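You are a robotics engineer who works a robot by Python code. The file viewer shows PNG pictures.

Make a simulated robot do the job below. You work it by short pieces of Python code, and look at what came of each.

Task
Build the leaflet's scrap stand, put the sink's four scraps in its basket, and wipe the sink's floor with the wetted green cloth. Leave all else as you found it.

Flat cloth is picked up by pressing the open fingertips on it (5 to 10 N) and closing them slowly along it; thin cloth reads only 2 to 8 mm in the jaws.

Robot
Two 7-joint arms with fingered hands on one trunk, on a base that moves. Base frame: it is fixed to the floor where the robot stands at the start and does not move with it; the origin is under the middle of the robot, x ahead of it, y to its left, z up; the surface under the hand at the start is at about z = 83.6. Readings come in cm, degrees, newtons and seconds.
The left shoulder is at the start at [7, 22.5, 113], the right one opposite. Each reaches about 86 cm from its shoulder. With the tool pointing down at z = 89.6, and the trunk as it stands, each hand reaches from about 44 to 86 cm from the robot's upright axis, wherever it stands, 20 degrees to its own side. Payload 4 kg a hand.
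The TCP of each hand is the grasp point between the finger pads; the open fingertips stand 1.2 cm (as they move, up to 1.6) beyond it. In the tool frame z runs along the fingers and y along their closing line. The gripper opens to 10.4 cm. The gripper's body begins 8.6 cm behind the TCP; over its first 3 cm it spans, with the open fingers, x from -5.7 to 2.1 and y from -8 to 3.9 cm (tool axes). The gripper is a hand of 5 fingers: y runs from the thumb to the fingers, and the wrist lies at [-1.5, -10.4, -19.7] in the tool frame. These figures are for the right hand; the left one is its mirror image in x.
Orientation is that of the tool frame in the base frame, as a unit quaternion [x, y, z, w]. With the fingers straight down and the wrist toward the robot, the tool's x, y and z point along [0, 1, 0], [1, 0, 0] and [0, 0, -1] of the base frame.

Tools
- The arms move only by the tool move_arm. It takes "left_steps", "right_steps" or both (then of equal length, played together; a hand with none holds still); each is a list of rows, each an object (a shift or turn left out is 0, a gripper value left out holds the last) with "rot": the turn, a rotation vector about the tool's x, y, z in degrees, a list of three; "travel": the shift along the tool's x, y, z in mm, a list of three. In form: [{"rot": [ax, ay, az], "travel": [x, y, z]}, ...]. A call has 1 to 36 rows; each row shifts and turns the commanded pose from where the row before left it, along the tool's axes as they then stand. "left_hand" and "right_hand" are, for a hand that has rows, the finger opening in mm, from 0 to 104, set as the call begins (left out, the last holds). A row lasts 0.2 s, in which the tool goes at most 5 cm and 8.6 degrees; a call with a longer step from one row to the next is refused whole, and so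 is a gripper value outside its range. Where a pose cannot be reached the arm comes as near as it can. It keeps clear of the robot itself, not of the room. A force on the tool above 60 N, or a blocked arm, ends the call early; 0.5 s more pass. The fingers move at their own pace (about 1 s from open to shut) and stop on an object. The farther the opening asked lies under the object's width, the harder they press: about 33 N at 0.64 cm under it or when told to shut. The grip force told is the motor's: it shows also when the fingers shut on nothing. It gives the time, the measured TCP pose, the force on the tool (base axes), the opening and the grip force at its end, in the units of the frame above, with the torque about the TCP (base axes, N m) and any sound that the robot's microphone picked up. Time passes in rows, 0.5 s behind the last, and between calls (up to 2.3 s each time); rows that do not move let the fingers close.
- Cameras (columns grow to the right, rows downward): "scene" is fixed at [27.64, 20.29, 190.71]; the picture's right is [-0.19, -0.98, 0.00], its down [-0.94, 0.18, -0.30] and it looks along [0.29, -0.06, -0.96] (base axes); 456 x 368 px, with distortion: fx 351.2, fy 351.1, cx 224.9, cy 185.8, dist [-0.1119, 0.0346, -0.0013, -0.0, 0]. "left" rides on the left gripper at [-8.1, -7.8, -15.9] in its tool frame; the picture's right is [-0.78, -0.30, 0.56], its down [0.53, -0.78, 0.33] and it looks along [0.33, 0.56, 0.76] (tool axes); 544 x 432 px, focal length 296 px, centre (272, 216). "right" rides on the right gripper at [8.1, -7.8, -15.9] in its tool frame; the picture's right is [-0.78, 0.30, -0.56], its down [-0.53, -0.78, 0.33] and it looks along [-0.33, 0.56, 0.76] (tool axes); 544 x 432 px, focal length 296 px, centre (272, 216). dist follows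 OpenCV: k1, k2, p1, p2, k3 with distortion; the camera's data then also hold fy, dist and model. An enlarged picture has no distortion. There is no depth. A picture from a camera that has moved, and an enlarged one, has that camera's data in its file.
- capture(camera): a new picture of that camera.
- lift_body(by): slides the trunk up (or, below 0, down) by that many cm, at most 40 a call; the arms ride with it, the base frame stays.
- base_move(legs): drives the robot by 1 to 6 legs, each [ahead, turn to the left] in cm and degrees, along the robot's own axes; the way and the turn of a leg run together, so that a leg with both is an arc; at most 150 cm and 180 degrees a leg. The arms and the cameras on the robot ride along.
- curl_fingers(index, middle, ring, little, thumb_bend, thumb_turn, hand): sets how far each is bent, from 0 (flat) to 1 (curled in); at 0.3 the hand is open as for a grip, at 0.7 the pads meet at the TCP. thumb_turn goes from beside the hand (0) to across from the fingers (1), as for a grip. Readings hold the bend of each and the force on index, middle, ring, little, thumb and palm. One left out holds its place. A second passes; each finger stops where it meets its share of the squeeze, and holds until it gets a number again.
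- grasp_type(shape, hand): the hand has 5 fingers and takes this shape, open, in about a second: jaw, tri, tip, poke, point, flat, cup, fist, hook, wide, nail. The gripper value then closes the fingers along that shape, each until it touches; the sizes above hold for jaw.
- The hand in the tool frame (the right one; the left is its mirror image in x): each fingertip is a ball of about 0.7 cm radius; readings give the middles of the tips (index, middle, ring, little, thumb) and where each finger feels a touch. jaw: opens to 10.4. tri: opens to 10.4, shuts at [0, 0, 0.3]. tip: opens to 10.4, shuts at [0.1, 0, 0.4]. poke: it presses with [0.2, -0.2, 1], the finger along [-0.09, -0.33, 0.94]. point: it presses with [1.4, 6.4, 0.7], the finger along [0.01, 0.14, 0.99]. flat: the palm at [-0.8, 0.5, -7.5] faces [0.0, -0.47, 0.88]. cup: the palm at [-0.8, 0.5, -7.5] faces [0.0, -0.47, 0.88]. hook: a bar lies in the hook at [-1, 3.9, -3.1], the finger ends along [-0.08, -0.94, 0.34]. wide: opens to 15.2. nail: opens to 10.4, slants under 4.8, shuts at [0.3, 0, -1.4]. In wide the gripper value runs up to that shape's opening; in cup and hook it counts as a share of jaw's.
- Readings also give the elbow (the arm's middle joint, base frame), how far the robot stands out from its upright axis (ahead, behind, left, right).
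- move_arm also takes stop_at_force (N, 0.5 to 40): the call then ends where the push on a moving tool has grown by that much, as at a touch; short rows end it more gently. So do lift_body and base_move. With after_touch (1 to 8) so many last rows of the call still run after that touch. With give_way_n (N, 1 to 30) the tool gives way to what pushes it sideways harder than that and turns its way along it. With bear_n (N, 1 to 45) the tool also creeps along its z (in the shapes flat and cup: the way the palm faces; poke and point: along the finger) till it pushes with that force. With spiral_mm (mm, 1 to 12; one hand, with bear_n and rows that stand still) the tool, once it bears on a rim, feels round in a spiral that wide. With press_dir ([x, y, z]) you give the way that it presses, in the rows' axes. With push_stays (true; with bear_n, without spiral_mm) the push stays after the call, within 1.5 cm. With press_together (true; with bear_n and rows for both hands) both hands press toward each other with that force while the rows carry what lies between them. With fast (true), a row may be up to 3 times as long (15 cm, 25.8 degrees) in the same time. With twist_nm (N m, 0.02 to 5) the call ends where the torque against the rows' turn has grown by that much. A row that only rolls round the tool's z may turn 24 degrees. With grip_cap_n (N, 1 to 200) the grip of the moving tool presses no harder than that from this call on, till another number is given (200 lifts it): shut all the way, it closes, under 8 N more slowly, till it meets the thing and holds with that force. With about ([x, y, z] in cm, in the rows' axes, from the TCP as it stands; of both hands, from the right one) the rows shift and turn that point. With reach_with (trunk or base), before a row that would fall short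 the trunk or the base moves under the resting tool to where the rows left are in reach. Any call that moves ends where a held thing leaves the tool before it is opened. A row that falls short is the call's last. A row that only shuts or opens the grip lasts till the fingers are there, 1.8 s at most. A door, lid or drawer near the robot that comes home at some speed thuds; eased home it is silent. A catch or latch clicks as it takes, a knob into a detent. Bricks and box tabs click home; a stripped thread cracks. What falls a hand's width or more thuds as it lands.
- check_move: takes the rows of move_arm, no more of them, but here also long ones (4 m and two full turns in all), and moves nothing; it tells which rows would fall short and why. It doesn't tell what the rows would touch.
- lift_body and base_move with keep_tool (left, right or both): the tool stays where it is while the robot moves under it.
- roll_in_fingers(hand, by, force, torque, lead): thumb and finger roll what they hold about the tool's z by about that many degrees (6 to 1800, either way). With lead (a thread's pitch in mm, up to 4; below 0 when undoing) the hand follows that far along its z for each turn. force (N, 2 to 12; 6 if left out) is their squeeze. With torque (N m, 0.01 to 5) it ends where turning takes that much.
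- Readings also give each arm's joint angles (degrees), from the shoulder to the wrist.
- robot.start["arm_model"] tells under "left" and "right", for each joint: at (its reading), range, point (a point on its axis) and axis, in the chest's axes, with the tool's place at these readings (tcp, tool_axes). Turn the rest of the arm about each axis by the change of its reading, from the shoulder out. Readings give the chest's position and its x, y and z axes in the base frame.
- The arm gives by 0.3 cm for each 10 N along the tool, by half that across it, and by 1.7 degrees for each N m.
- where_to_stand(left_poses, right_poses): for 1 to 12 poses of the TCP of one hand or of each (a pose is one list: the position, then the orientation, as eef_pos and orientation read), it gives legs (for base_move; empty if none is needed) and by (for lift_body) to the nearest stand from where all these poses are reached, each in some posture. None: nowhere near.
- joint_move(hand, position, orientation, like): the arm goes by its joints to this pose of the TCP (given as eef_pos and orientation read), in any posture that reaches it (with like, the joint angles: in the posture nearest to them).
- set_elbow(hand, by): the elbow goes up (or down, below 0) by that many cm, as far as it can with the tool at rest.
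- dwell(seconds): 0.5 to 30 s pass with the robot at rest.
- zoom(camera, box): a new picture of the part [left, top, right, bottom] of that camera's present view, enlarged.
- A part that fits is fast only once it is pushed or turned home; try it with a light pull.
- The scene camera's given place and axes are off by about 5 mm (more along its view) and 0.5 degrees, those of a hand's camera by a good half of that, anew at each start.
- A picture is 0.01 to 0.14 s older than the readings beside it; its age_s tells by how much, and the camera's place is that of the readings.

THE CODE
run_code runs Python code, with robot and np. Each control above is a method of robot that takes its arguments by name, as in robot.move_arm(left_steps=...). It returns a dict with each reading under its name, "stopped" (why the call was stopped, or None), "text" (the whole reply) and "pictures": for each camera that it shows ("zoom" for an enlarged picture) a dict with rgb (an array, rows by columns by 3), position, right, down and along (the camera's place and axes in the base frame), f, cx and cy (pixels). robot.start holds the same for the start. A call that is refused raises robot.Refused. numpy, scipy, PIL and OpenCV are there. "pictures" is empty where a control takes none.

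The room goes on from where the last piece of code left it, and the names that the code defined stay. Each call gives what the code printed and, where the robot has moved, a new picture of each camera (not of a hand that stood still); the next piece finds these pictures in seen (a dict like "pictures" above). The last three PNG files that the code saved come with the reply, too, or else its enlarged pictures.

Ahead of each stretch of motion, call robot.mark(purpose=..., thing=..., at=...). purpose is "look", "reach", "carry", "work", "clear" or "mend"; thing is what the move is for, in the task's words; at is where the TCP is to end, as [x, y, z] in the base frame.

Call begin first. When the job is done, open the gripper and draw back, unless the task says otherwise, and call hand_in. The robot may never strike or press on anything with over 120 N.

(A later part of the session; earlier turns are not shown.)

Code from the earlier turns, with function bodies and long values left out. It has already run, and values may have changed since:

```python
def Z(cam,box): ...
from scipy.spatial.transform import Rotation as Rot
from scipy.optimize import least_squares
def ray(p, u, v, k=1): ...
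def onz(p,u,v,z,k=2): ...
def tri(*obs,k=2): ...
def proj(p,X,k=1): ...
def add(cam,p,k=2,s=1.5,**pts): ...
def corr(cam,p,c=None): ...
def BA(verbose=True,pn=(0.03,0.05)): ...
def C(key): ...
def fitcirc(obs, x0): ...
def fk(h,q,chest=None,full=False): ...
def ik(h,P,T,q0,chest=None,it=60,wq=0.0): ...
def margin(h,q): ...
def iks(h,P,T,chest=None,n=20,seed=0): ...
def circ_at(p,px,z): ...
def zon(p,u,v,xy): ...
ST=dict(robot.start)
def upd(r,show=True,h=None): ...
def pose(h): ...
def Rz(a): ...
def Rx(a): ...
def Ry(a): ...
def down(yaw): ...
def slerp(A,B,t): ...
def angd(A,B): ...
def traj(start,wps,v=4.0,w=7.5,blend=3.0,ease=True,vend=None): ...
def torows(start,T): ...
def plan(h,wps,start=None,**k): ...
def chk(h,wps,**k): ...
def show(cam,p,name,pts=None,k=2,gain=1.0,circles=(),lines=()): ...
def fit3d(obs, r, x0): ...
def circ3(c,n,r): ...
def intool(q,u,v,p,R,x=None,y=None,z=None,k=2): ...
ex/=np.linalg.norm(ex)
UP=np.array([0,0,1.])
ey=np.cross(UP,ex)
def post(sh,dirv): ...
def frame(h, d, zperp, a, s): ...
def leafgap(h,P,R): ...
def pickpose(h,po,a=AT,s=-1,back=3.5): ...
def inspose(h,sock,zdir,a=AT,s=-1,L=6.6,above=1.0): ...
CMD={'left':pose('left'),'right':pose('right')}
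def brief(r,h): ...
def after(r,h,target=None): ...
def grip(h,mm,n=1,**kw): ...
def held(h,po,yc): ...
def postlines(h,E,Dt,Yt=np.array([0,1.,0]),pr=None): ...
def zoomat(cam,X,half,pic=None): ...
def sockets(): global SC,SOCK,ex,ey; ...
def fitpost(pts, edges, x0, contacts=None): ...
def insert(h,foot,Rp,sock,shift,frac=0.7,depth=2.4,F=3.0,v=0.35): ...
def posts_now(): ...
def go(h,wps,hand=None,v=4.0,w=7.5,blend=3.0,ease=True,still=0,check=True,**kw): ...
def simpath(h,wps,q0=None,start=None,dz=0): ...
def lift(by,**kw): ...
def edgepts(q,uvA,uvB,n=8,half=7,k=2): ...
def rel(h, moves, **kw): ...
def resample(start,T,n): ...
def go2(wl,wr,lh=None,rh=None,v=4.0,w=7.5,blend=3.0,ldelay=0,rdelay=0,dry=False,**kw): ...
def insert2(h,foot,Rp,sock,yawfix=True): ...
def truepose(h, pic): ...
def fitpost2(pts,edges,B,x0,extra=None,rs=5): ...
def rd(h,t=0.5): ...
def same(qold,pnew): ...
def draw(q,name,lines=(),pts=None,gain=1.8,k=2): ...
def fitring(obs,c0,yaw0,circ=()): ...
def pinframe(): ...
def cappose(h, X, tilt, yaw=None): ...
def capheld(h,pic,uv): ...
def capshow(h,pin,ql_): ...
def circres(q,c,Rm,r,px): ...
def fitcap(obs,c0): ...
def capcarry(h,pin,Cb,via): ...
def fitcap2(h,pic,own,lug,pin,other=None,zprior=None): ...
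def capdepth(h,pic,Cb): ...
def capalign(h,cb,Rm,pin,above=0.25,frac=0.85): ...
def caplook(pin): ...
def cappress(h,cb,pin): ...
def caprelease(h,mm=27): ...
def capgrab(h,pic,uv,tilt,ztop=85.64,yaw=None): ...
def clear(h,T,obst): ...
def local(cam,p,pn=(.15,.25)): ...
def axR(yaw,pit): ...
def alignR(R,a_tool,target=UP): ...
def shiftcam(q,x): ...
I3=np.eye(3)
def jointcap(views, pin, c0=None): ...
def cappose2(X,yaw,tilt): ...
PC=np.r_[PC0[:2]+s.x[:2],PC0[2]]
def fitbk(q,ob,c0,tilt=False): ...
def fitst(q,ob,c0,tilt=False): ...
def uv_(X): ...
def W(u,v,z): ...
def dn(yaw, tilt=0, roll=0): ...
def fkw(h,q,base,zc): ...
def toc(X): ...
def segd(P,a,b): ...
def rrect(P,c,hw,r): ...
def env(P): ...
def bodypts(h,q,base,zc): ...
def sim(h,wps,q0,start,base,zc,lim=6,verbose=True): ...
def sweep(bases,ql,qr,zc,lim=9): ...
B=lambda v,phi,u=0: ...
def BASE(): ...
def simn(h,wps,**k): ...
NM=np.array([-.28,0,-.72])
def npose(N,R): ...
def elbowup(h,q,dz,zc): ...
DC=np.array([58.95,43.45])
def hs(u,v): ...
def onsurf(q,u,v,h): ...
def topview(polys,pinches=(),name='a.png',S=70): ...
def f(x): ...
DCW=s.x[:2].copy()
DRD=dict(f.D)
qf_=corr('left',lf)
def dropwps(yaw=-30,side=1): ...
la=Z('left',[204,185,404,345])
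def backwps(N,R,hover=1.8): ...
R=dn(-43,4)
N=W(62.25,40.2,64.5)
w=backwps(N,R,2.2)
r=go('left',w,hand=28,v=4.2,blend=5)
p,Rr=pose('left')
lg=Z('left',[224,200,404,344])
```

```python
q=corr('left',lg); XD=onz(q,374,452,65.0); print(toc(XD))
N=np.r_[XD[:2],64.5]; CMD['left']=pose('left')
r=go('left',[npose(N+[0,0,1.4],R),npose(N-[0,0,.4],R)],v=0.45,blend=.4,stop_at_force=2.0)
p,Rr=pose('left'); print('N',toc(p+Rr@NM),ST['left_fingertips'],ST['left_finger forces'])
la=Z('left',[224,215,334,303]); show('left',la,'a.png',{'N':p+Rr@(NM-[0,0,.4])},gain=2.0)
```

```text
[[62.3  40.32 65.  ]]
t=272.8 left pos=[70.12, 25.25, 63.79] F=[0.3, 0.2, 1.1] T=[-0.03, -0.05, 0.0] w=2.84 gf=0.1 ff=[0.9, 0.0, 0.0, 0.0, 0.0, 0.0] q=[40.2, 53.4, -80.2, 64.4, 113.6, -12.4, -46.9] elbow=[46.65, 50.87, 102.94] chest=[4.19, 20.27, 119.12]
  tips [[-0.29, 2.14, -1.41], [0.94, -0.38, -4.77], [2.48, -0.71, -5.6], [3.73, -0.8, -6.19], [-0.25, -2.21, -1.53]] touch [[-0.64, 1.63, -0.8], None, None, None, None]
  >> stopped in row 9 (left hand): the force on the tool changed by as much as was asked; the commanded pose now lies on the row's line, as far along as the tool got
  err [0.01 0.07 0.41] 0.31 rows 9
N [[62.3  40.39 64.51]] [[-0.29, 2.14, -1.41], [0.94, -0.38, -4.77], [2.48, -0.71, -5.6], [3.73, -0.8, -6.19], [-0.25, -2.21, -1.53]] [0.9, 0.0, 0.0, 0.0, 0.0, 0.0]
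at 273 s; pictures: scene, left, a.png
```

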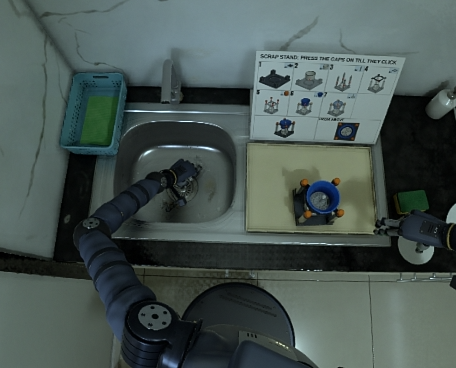

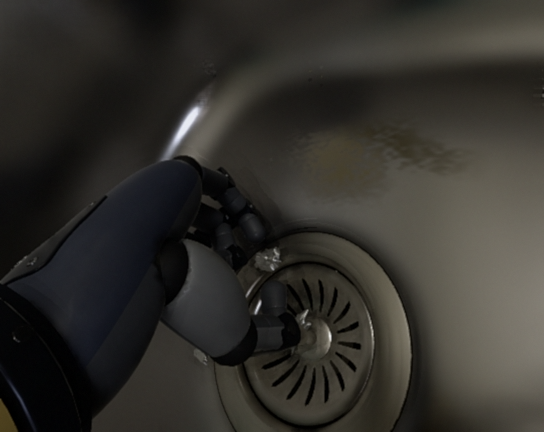

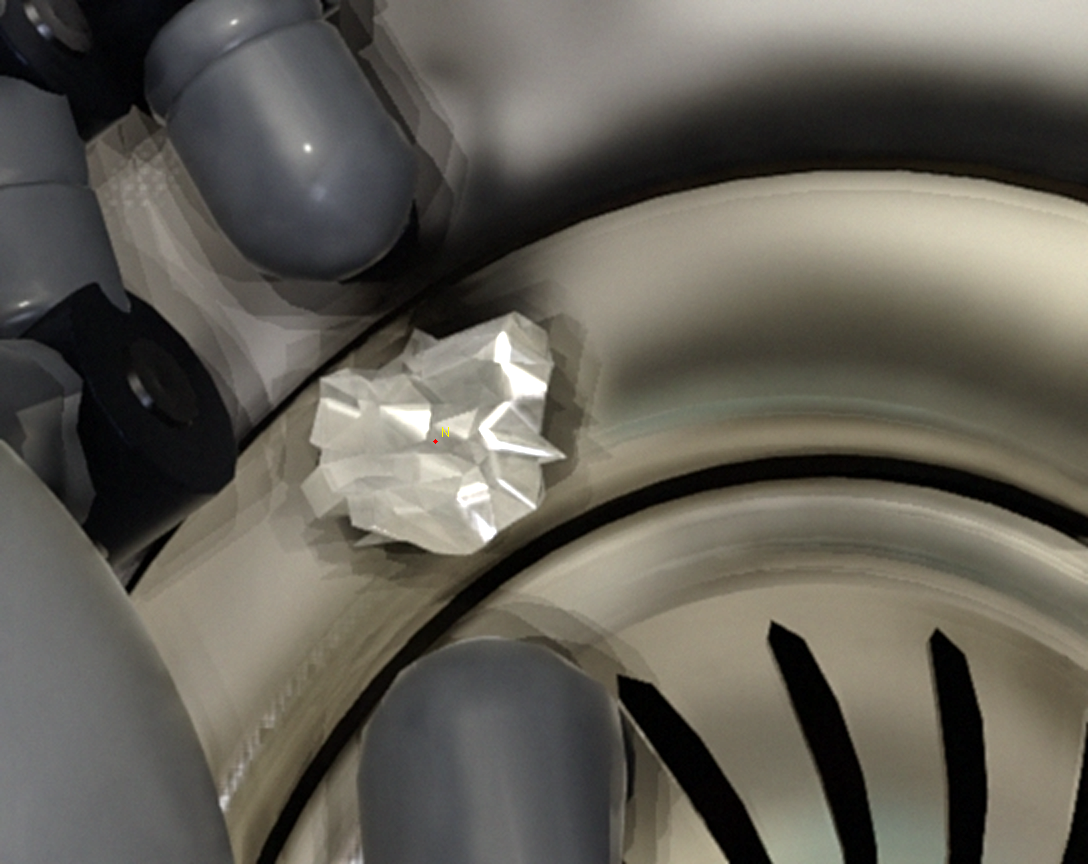

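```python
def pinchlift(cap=6):
    r=grip('left',0,n=6,grip_cap_n=cap,bear_n=3)
    a=Z('left',[224,215,334,303]); show('left',a,'a.png',{},gain=2.0)
    ff=ST['left_finger forces']
    if min(ff[0],ff[4])<2.2: print('weak hold'); return False
    robot.mark(purpose='carry',thing='scrap',at=list(np.r_[PC[:2],97.1]))
    CMD['left']=pose('left'); r=rel('left',[[0,0,.5],[0,0,.8],[0,0,.8]])
    a=Z('left',[224,215,334,303]); show('left',a,'b.png',{},gain=2.0); ff=ST['left_finger forces']
    return (not r['stopped']) and min(ff[0],ff[4])>1
if pinchlift():
    simn('left',dropwps(),lim=5); r=go('left',dropwps(),v=4.0,blend=5)
    la=Z('left',[204,185,404,345]); show('left',la,'c.png',{},gain=1.8,lines=[circ3(np.r_[PC[:2],97.0],UP,4.7)])
```

```text
t=275.5 left pos=[70.15, 25.28, 63.83] F=[-0.44, 0.88, 3.02] T=[0.03, 0.02, -0.02] w=0.96 gf=5.7 ff=[6.5, 0.1, 0.0, 0.0, 7.4, 0.0] q=[40.2, 53.4, -80.3, 64.4, 113.6, -12.5, -46.8] elbow=[46.56, 50.86, 103.11] chest=[4.17, 20.27, 119.13]
  tips [[-0.42, 1.13, -1.42], [0.95, -0.27, -5.97], [2.56, -0.46, -6.67], [3.63, -0.58, -7.01], [-0.32, -1.39, -1.49]] touch [[-0.19, 0.61, -0.95], None, None, None, [-0.25, -0.89, -0.82]]
t=276.5 left pos=[70.06, 25.41, 65.92] F=[0.5, 0.3, -0.6] T=[-0.02, 0.0, 0.02] w=0.89 gf=5.9 ff=[5.6, 0.0, 0.0, 0.0, 5.4, 0.1] q=[44.6, 56.7, -85.6, 69.4, 109.1, -11.1, -39.1] elbow=[47.43, 51.71, 105.06] chest=[4.21, 20.27, 119.12]
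  tips [[-0.42, 1.13, -1.42], [1.0, -0.11, -5.91], [2.48, -0.38, -6.64], [3.66, -0.48, -7.13], [-0.32, -1.39, -1.49]] touch [[-0.12, 0.53, -0.86], None, None, None, [-0.24, -0.93, -0.78]]
  end [ 88.  18. -92. 104.  52. -78.  77.] lim {} err 0.01 elbow [ 46.  39. 118.] {'stand': (2.4, 'pipI')}
t=280.4 left pos=[47.97, -9.8, 96.87] F=[-0.1, -0.2, 0.3] T=[0.0, 0.0, -0.04] w=0.88 gf=6.3 ff=[6.2, 0.0, 0.0, 0.0, 5.1, 0.1] q=[87.6, 18.2, -91.4, 104.3, 51.3, -78.8, 77.3] elbow=[53.76, 26.98, 117.67] chest=[4.36, 20.21, 118.88]
  tips [[-0.36, 0.96, -1.43], [1.0, -0.11, -5.91], [2.48, -0.38, -6.64], [3.66, -0.48, -7.13], [-0.32, -1.39, -1.49]] touch [[-0.1, 0.55, -0.93], None, None, None, [-0.24, -0.9, -0.81]]
  err [-0.24 -0.12 -0.21] 0.33 rows 18
at 280 s; pictures: scene, left, a.png, b.png, c.png
```

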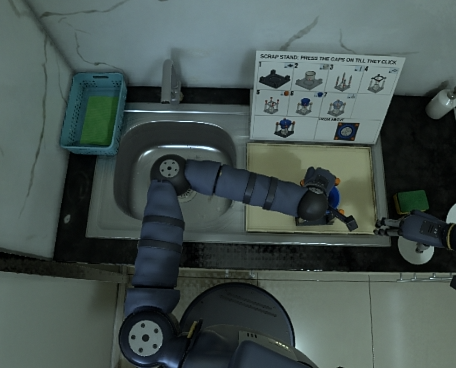

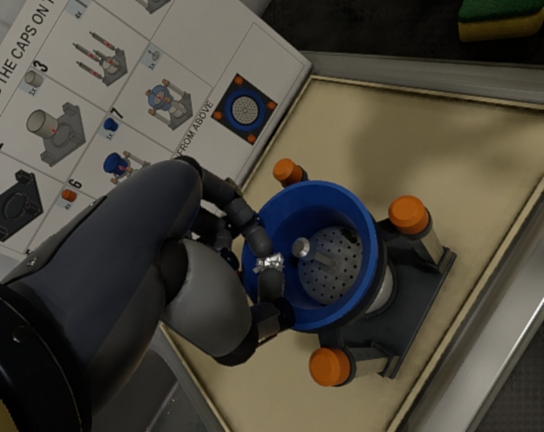

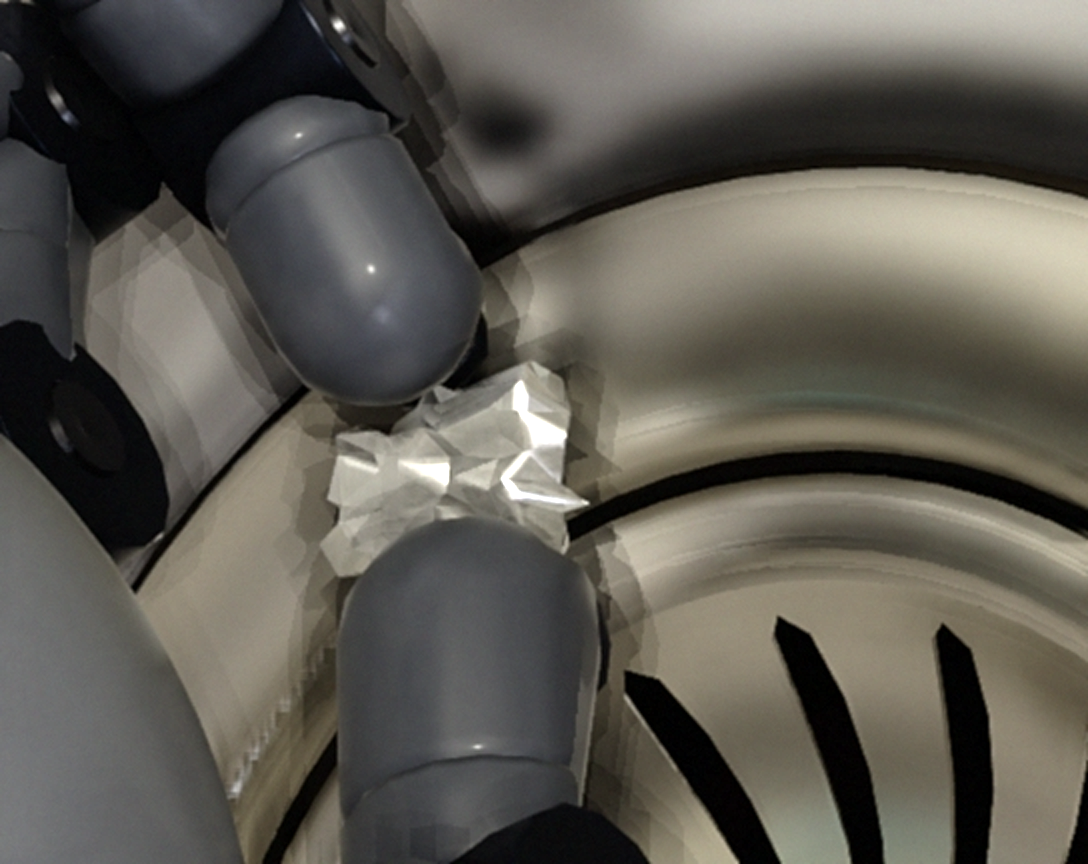

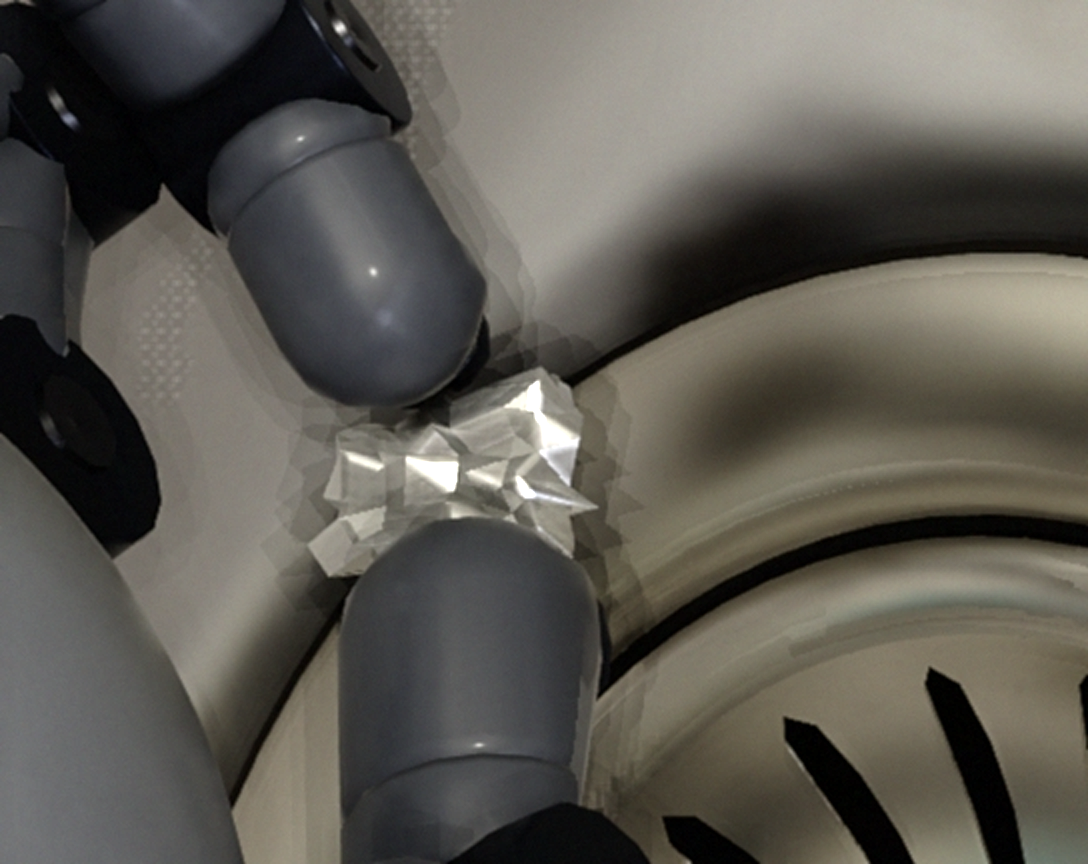

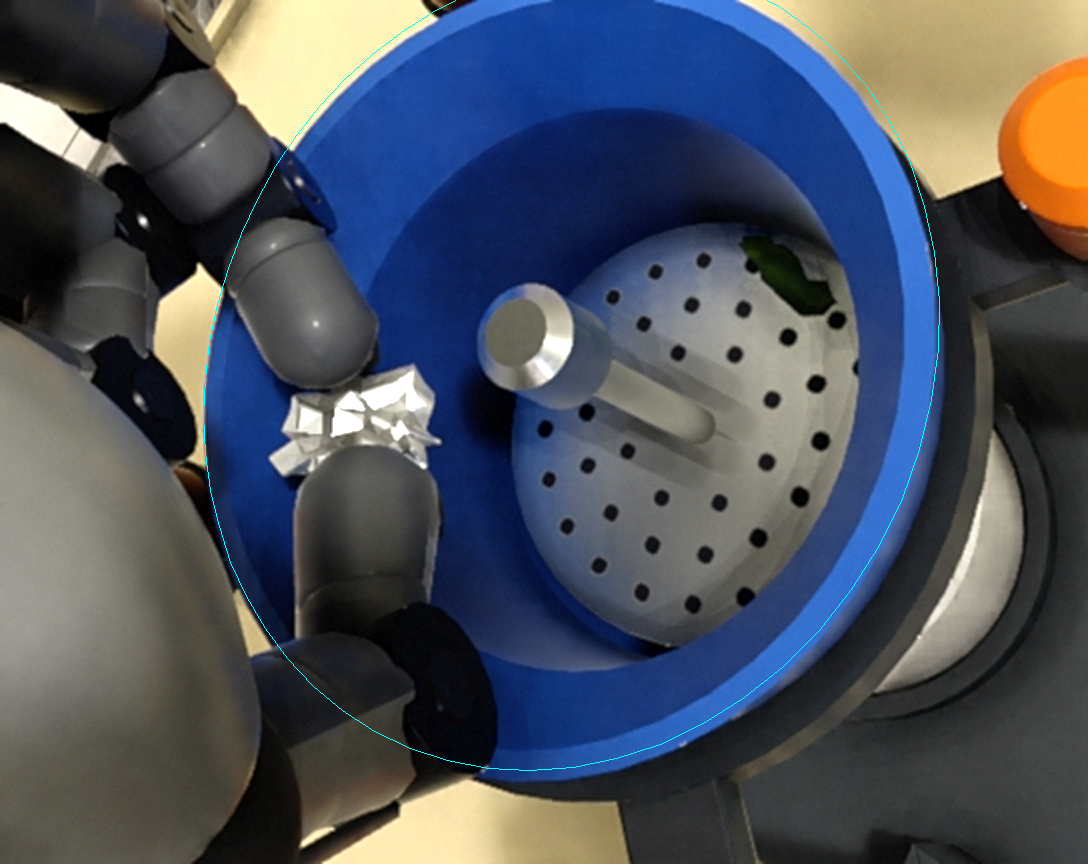

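```python
r=grip('left',24,n=1)
la=Z('left',[204,185,404,345]); show('left',la,'b.png',{},gain=1.8)
def onslope(u,v,yaw,extra=2):
    g=np.array([u-DC[0],v-DC[1]]); g/=np.linalg.norm(g); n=UP-0.115*(g[0]*ex+g[1]*ey); n/=np.linalg.norm(n)
    R=dn(yaw); R=alignR(R,np.array([0,0,-1.]),n); return R@Rot.from_rotvec(np.radians([-extra,0,0])).as_matrix()
N=W(64.05,47.05,64.65)
for yaw in (-75,-62,70,80):
    R=onslope(64.05,47.05,yaw); print(yaw); w=backwps(N,R,2.2); q=simn('left',w+[npose(N,R)],lim=4)
```

```text
t=281.9 left pos=[47.98, -9.8, 96.9] F=[0.24, 0.14, 0.1] T=[0.01, -0.01, 0.03] w=2.35 gf=0.1 ff=[0.1, 0.1, 0.0, 0.0, 0.1, 0.0] q=[87.6, 18.3, -91.4, 104.4, 51.2, -78.7, 77.3] elbow=[53.55, 27.11, 117.62] chest=[4.35, 20.18, 118.88]
-75
  end [  46.   47.  -81.   37.  141.  -45. -107.] lim {} err 0.0 elbow [ 36.  57. 103.] {'stand': (3.4, 'pipI'), 'teal': (2.3, 'wrist'), 'rim': (1.8, 'wrist')}
-62
  end [ 43.  52. -79.  48. 140. -32. -94.] lim {} err 0.0 elbow [ 35.  59. 103.] {'stand': (3.4, 'pipI'), 'rim': (2.2, 'fore')}
70
  end [ 54.  38. -99.  60.  36. -75. 139.] lim {} err 0.0 elbow [ 39.  51. 103.] {'stand': (3.4, 'pipI')}
80
  end [ 54.  35. -97.  54.  41. -78. 142.] lim {} err 0.0 elbow [ 40.  50. 102.] {'stand': (3.4, 'pipI')}
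at 282 s; pictures: scene, left, b.png
```

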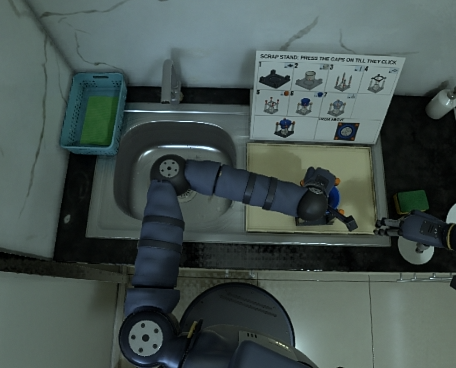

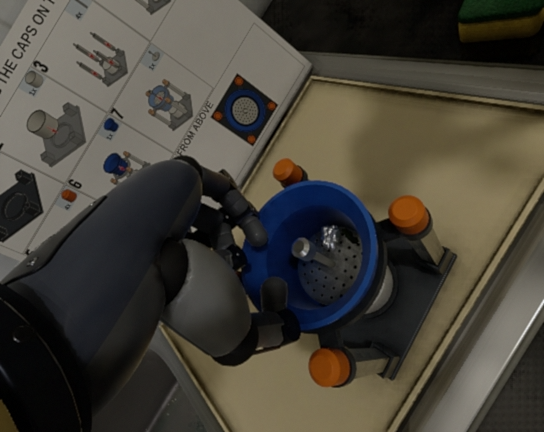

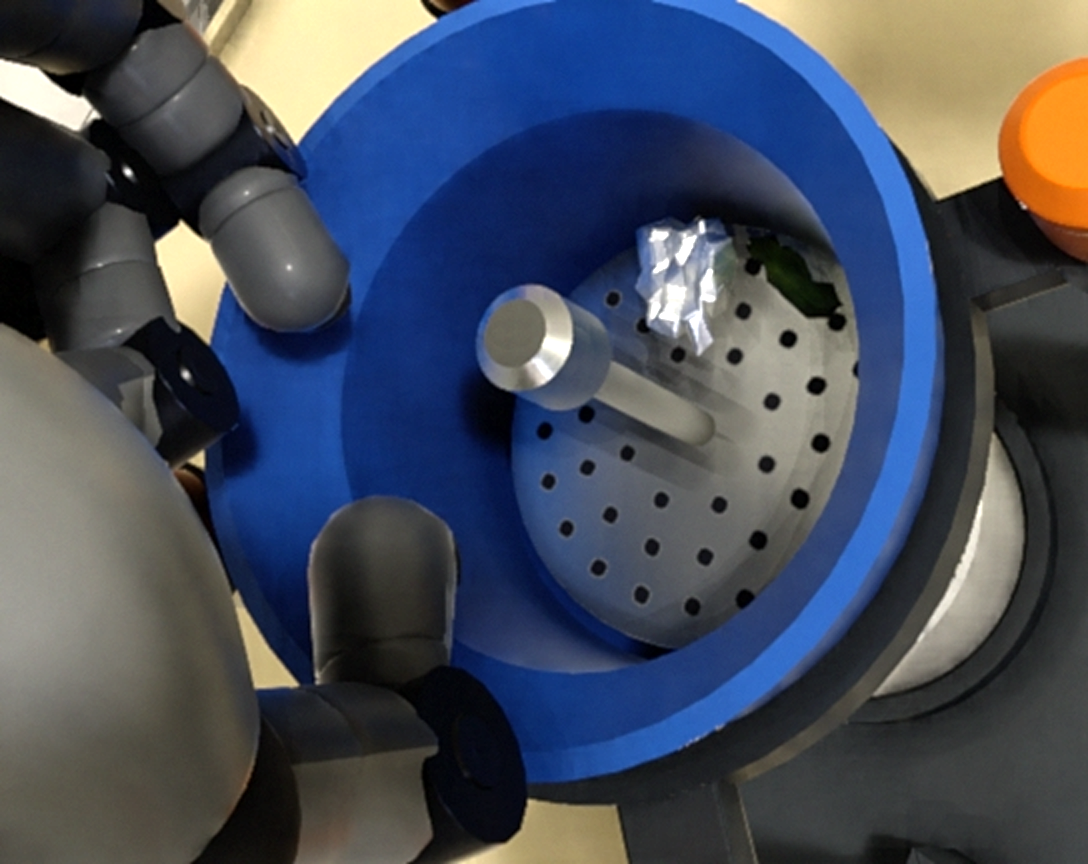

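```python
R=onslope(64.05,47.05,80); CMD['left']=pose('left')
robot.mark(purpose='reach',thing='scrap',at=list(npose(N,R)[0]))
r=go('left',backwps(N,R,2.0),hand=19,v=4.2,w=8,blend=5)
p,Rr=pose('left'); print('N',toc(p+Rr@NM),ST['left_fingertips'])
lh=Z('left',[224,215,364,327]); show('left',lh,'a.png',{'N':p+Rr@NM,'A':W(64.05,47.05,64.9)},gain=2.0,lines=[circ3(np.r_[DCW,64.55],UP,5.77)])
lh2=Z('left',[240,290,415,430]); show('left',lh2,'b.png',{},gain=2.0)
```

```text
t=286.2 left pos=[72.74, 31.63, 66.03] F=[0.0, -0.1, 0.0] T=[-0.01, -0.03, 0.03] w=1.89 gf=0.1 ff=[0.1, 0.0, 0.0, 0.0, 0.0, 0.1] q=[54.8, 37.9, -95.5, 59.9, 39.7, -81.0, 142.3] elbow=[50.31, 41.33, 103.23] chest=[4.34, 20.18, 119.01]
  err [-0.17  0.24  0.12] 0.15 rows 19
N [[63.82 47.25 66.77]] [[-0.29, 1.66, -1.3], [0.91, -0.47, -4.75], [2.54, -0.76, -5.43], [3.68, -0.87, -6.2], [-0.26, -1.71, -1.54]]
at 286 s; pictures: scene, left, a.png, b.png
```

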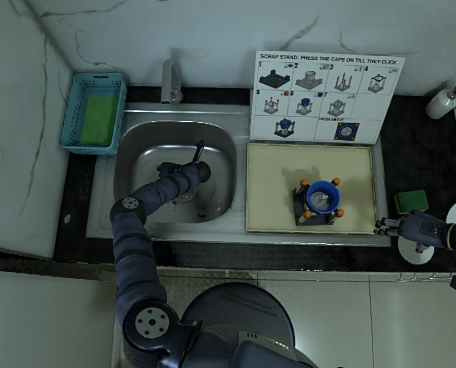

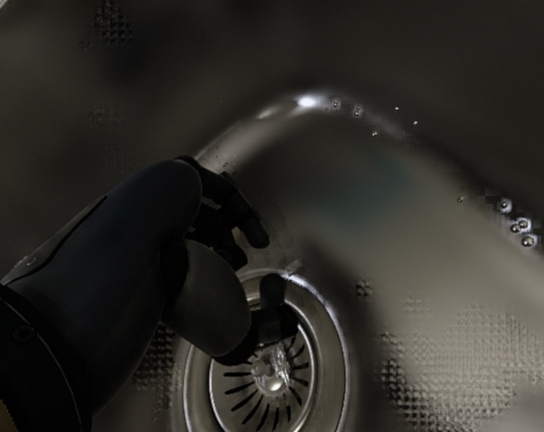

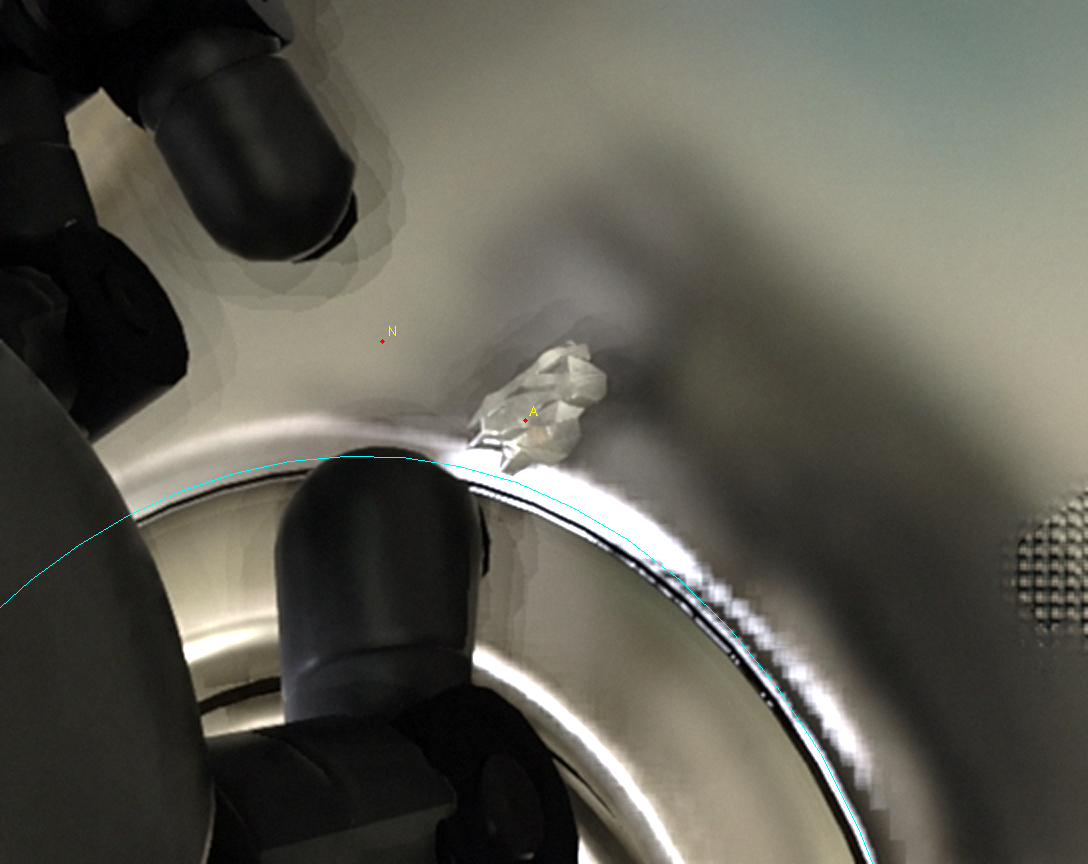

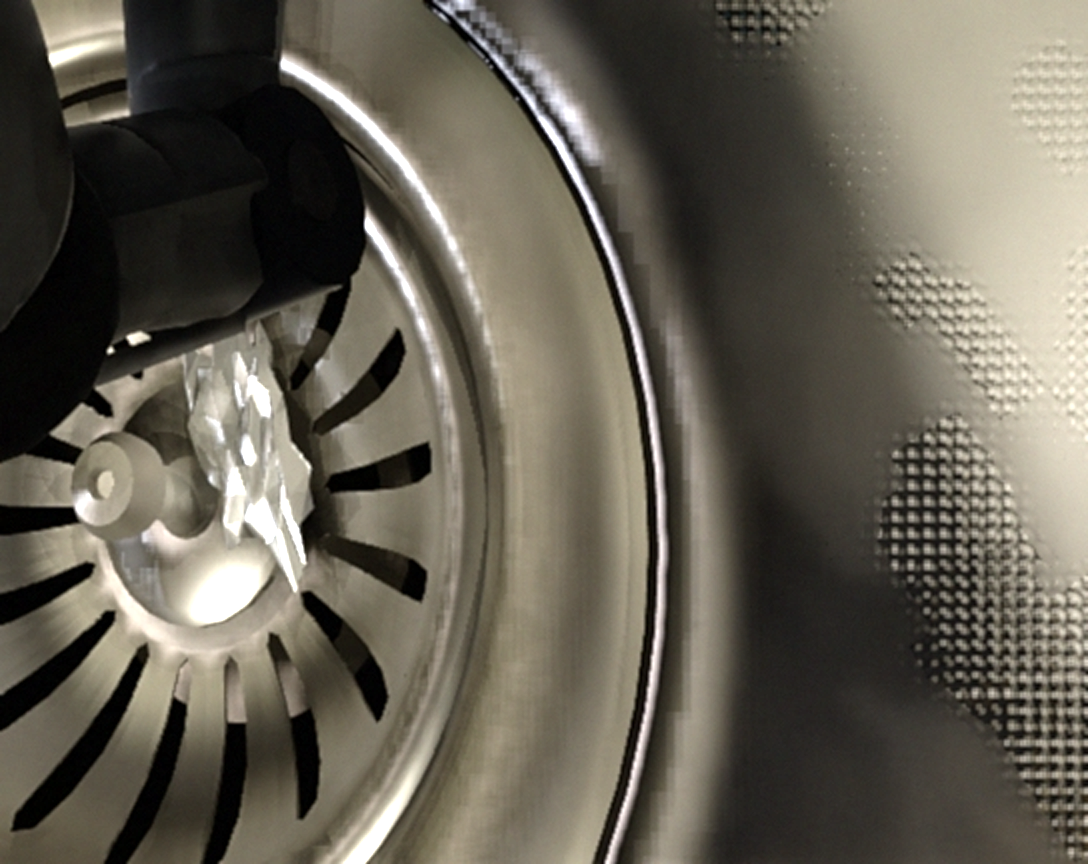

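```python
q=corr('left',lh); XA=onz(q,540,410,64.88); print(toc(XA),[toc(onz(q,u,v,64.88))[0,:2].round(2) for u,v in [(468,443),(502,472),(580,440),(607,385),(588,345),(545,352),(485,398)]])
N=np.r_[XA[:2],64.65]; CMD['left']=pose('left')
r=go('left',[npose(N+[0,0,1.2],R),npose(N-[0,0,.45],R)],v=0.45,blend=.4,stop_at_force=2.0)
p,Rr=pose('left'); print('N',toc(p+Rr@NM),ST['left_fingertips'],ST['left_finger forces'])
la=Z('left',[224,215,334,303]); show('left',la,'a.png',{'N':p+Rr@(NM-[0,0,.22])},gain=2.2)
```

```text
[[64.21 47.05 64.88]] [array([63.5 , 47.22]), array([63.65, 46.79]), array([64.38, 46.58]), array([64.82, 46.85]), array([64.86, 47.28]), array([64.5 , 47.49]), array([63.83, 47.49])]
t=288.2 left pos=[73.27, 31.32, 64.07] F=[-0.4, 0.6, 0.9] T=[-0.01, 0.01, 0.02] w=1.85 gf=0.0 ff=[0.0, 0.1, 0.0, 0.0, 0.8, 0.1] q=[53.7, 34.0, -96.7, 52.5, 40.5, -77.1, 141.4] elbow=[49.95, 38.9, 102.07] chest=[4.33, 20.28, 119.24]
  tips [[-0.29, 1.66, -1.3], [0.91, -0.47, -4.75], [2.54, -0.76, -5.43], [3.68, -0.87, -6.2], [-0.2, -1.68, -1.53]] touch [None, None, None, None, [-0.14, -1.82, -0.69]]
  >> stopped in row 7 (left hand): the force on the tool changed by as much as was asked; the commanded pose now lies on the row's line, as far along as the tool got
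  err [ 0.2  -0.03  0.61] 0.24 rows 8
N [[64.41 47.07 64.81]] [[-0.29, 1.66, -1.3], [0.91, -0.47, -4.75], [2.54, -0.76, -5.43], [3.68, -0.87, -6.2], [-0.2, -1.68, -1.53]] [0.0, 0.1, 0.0, 0.0, 0.8, 0.1]
at 288 s; pictures: scene, left, a.png
```

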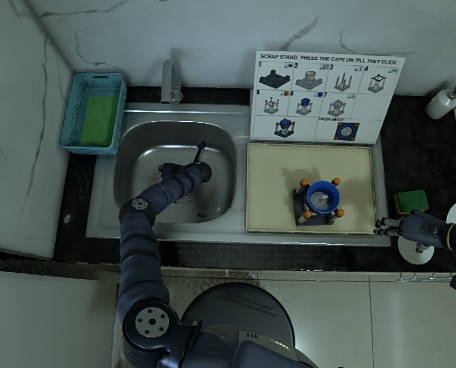

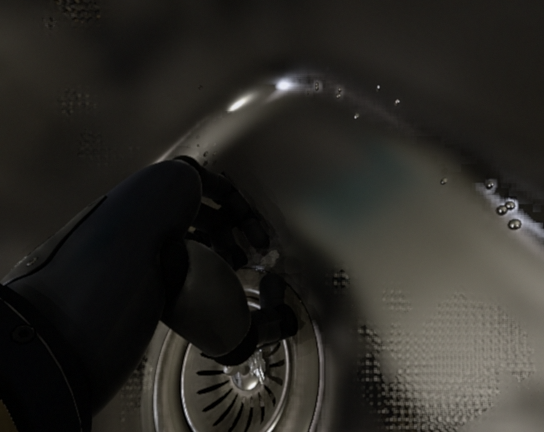

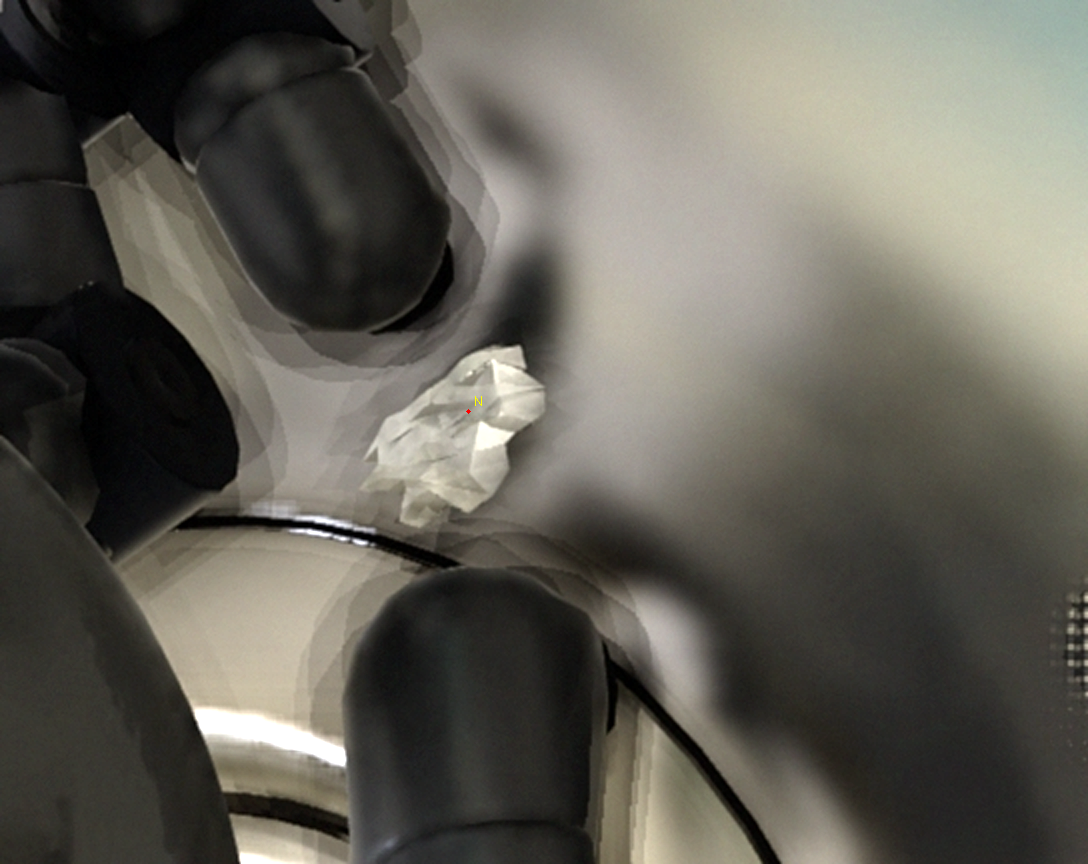

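```python
if pinchlift():
    w=dropwps(); simn('left',w,lim=5); r=go('left',w,v=4.0,w=8,blend=5)
    la=Z('left',[204,185,404,345]); show('left',la,'c.png',{},gain=1.8,lines=[circ3(np.r_[PC[:2],97.0],UP,4.7)])
```

```text
t=291.0 left pos=[73.19, 31.35, 63.96] F=[-0.36, 0.49, 3.1] T=[0.0, -0.04, -0.02] w=0.17 gf=6.1 ff=[7.8, 0.0, 0.1, 0.0, 8.1, 0.0] q=[53.6, 33.8, -96.7, 52.1, 40.5, -76.9, 141.4] elbow=[49.95, 39.04, 102.11] chest=[4.31, 20.27, 119.24]
  tips [[-0.32, 0.71, -1.36], [0.76, -0.18, -5.8], [2.49, -0.39, -6.49], [3.73, -0.56, -7.02], [-0.23, -1.11, -1.63]] touch [[-0.23, 0.06, -0.84], None, None, None, [-0.37, -0.63, -1.0]]
t=292.0 left pos=[73.2, 31.18, 65.86] F=[0.5, -0.9, 0.4] T=[0.0, 0.01, -0.04] w=0.11 gf=2.9 ff=[2.8, 0.0, 0.0, 0.0, 3.4, 0.0] q=[55.1, 36.7, -96.1, 57.6, 40.3, -80.0, 141.6] elbow=[50.47, 40.51, 103.27] chest=[4.36, 20.29, 119.24]
  tips [[-0.32, 0.71, -1.36], [0.74, -0.26, -5.53], [2.49, -0.45, -6.22], [3.62, -0.69, -6.8], [-0.26, -1.04, -1.52]] touch [[-0.27, 0.07, -0.72], None, None, None, [-0.25, -0.61, -0.93]]
  end [ 88.  18. -92. 104.  51. -79.  78.] lim {} err 0.01 elbow [ 46.  39. 118.] {'rim': (4.7, 'cam'), 'stand': (2.4, 'pipI')}
t=296.8 left pos=[48.27, -9.7, 96.75] F=[0.2, 0.6, -0.5] T=[0.01, -0.02, -0.05] w=0.08 gf=5.9 ff=[4.6, 0.0, 0.0, 0.0, 6.4, 0.0] q=[87.7, 18.2, -91.9, 103.7, 51.5, -78.4, 77.5] elbow=[53.77, 27.06, 117.63] chest=[4.27, 20.2, 118.93]
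  tips [[-0.32, 0.71, -1.36], [0.76, -0.12, -5.81], [2.47, -0.37, -6.5], [3.67, -0.59, -7.01], [-0.32, -1.13, -1.46]] touch [[-0.35, 0.16, -0.71], None, None, None, [-0.42, -0.62, -0.88]]
  err [ 0.06 -0.02 -0.33] 0.4 rows 21
at 297 s; pictures: scene, left, a.png, b.png, c.png
```

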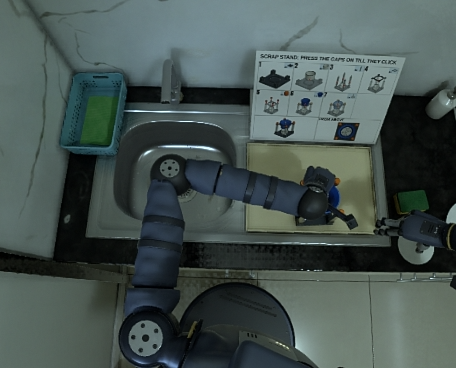

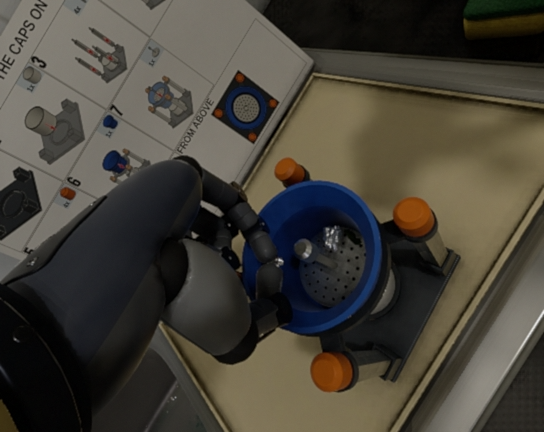

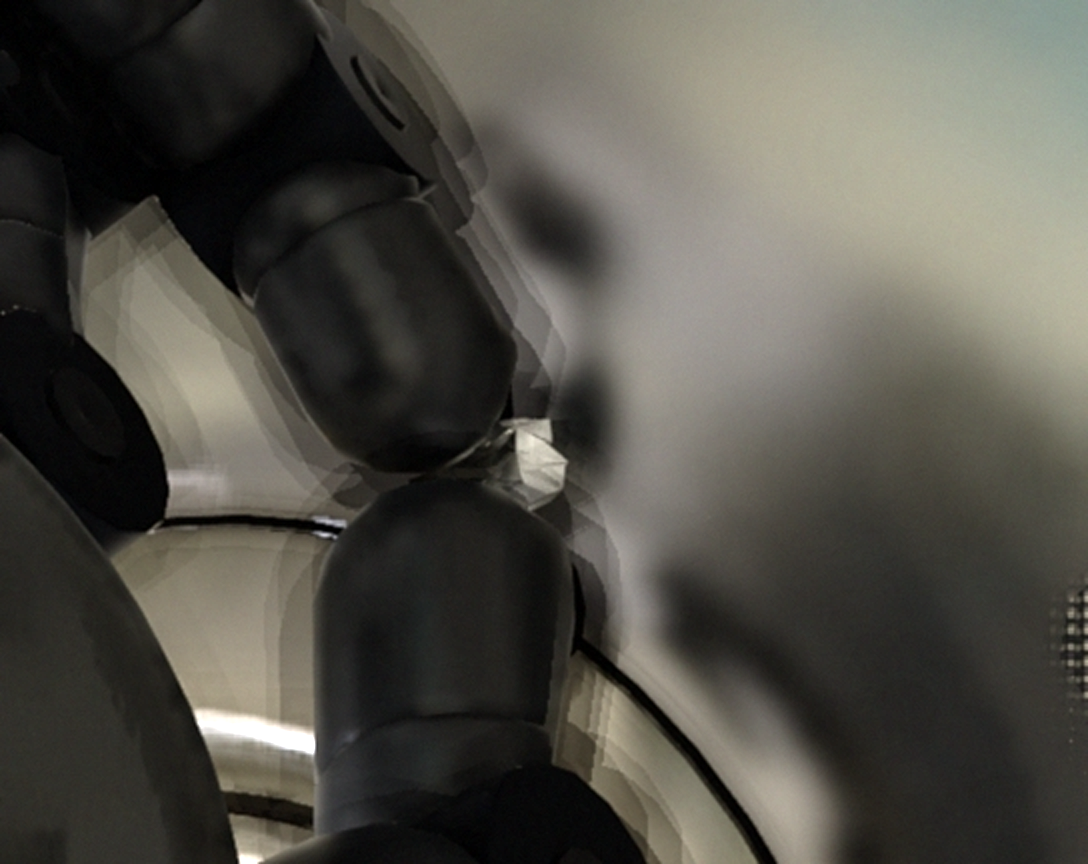

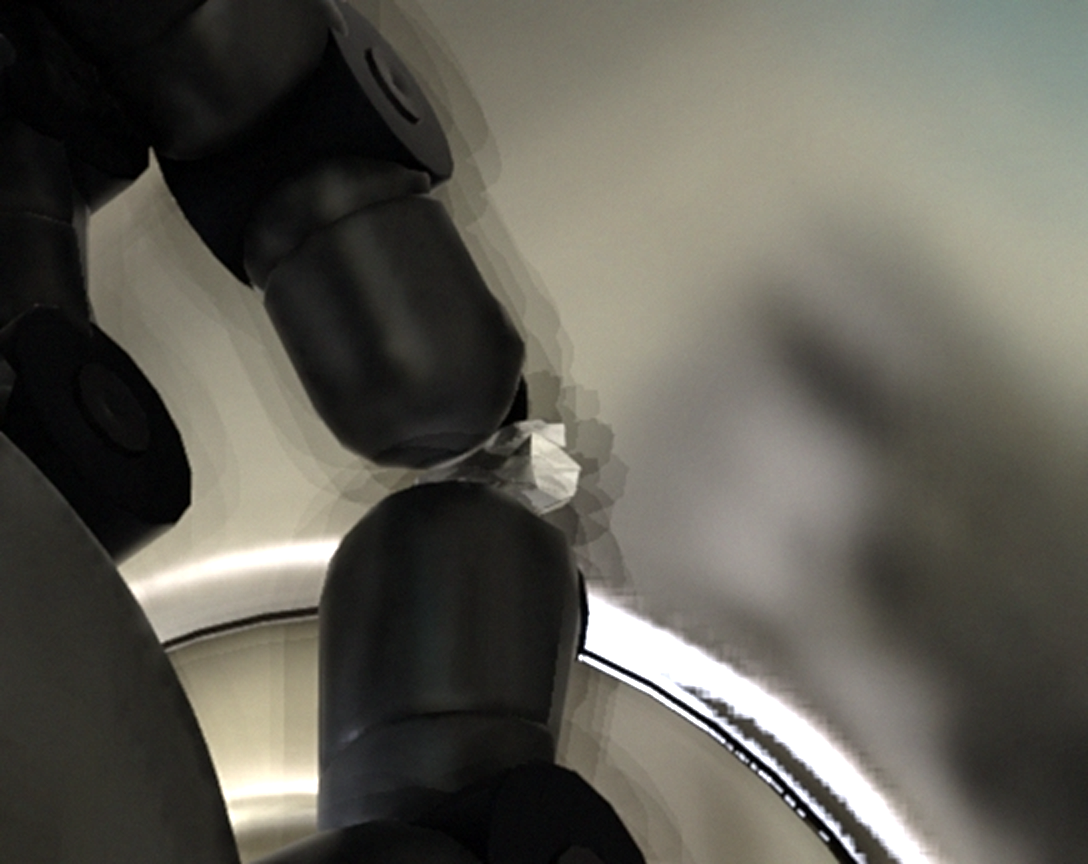

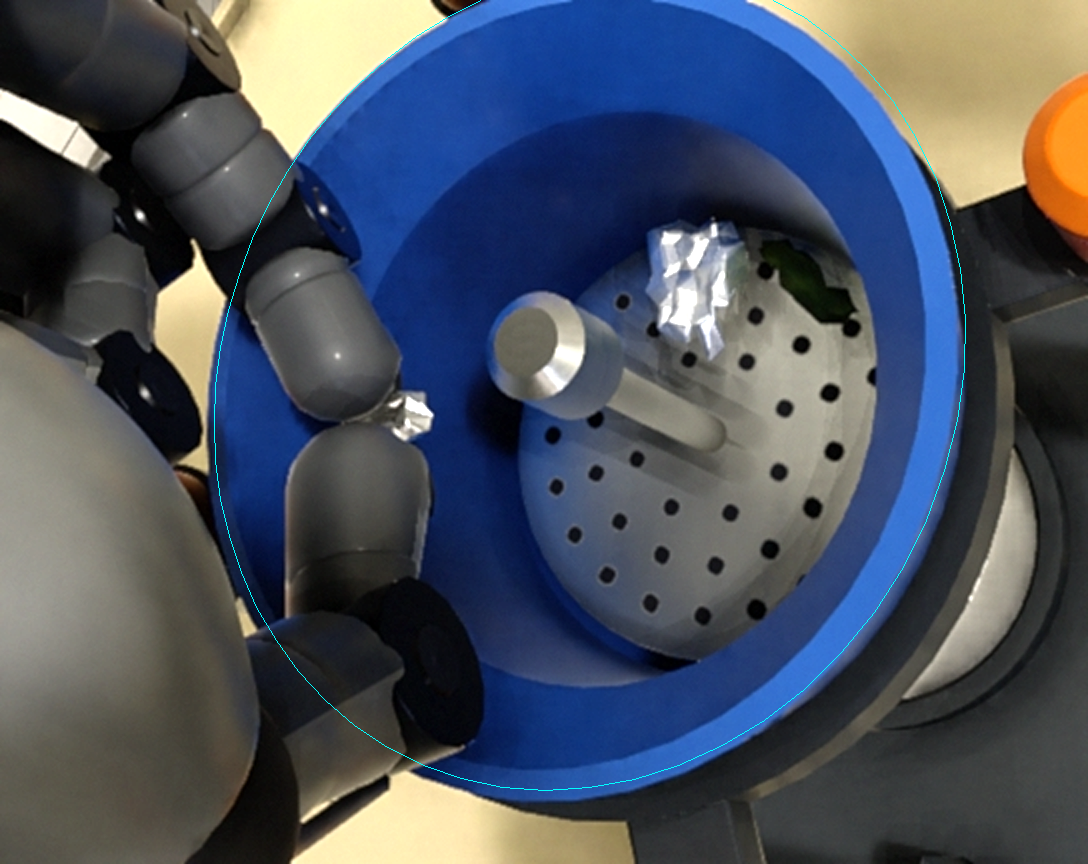

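```python
r=grip('left',24,n=1)
la=Z('left',[204,185,404,345]); show('left',la,'b.png',{},gain=1.8)
# register each view on the drain, then triangulate the big foil
def regdrain(q,ob,knob=None):
    def f(x):
        q2=shiftcam(q,x); r=[]
        for k,px in ob.items(): r+=[e/2.5 for e in circres(q2,np.r_[DCW,DRD[k][0]],I3,DRD[k][1],px)]
        if knob: r+=list((proj(q2,np.r_[DCW,DRD['knob'][0]],2)[0]-knob)/2)
        return r+list(x/np.array([.2]*3+[.3]*3))
    s=least_squares(f,np.zeros(6)+1e-3,jac='3-point'); print(s.x.round(2),np.round(s.fun[:-6],1)); return shiftcam(q,s.x)
qh2=regdrain(corr('left',lh2),{'out':[(430,10),(560,150),(635,350),(655,550),(615,830)],'slo':[(402,330),(430,455),(425,590),(382,720),(310,818),(15,830)],'sli':[(293,388),(315,432),(328,487),(303,592),(272,633),(230,658),(188,660),(145,645),(113,610),(95,565)]},(106,484))
qf2=regdrain(qf_,{'out':[(230,215),(450,105),(680,66),(900,105),(1080,200)],'slo':[(396,511),(521,452),(656,440),(791,483),(912,581),(997,731)],'sli':[(682,700),(738,757),(790,808),(500,800)],'gapo':[(400,357),(600,303),(900,400),(1050,555)]},(478,865))
for n,a,b_ in [('tip',(722,764),(297,592)),('nl',(622,811),(235,545)),('r1',(610,633),(310,462)),('r2',(655,668),(314,505)),('top',(497,670),(250,378))]:
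    X,e=tri((qf2,*a),(qh2,*b_)); print(n,toc(X)[0].round(2),e)
draw(qf2,'a.png',gain=1.6)
```

```text
t=298.2 left pos=[48.37, -9.75, 96.79] F=[-0.3, 0.16, 0.15] T=[-0.01, 0.0, -0.02] w=2.47 gf=0.1 ff=[0.0, 0.0, 0.0, 0.1, 0.0, 0.1] q=[87.8, 18.1, -91.8, 103.7, 51.5, -78.4, 77.5] elbow=[53.77, 27.06, 117.63] chest=[4.28, 20.19, 118.93]
[-0.31 -0.15  0.12 -0.2   1.05 -0.43] [ 1.7 -3.  -2.3 -1.6 -3.5  2.2  3.9  3.4  2.1  0.4  0.4  0.5  1.4  0.7  1.4  0.9  0.5  0.8 -0.5 -0.2  0.6 -4.3 -1.7]
[-0.06 -0.25 -0.22 -0.33  0.3   0.15] [ 0.4  2.2  0.7 -0.9 -3.  -0.7 -0.2  0.   0.7 -0.1 -0.6 -8.8  3.5  2.2  0.6 -1.   0.   3.2  0.6 -1.2 -2.1]
tip [59.78 42.11 62.69] [0.15, 0.15]
nl [59.49 42.72 63.05] [0.17, 0.17]
r1 [60.7  42.77 63.17] [0.0, 0.0]
r2 [60.45 42.52 62.95] [0.04, 0.04]
top [60.56 43.66 63.39] [0.05, 0.05]
at 298 s; pictures: scene, left, b.png, a.png
```

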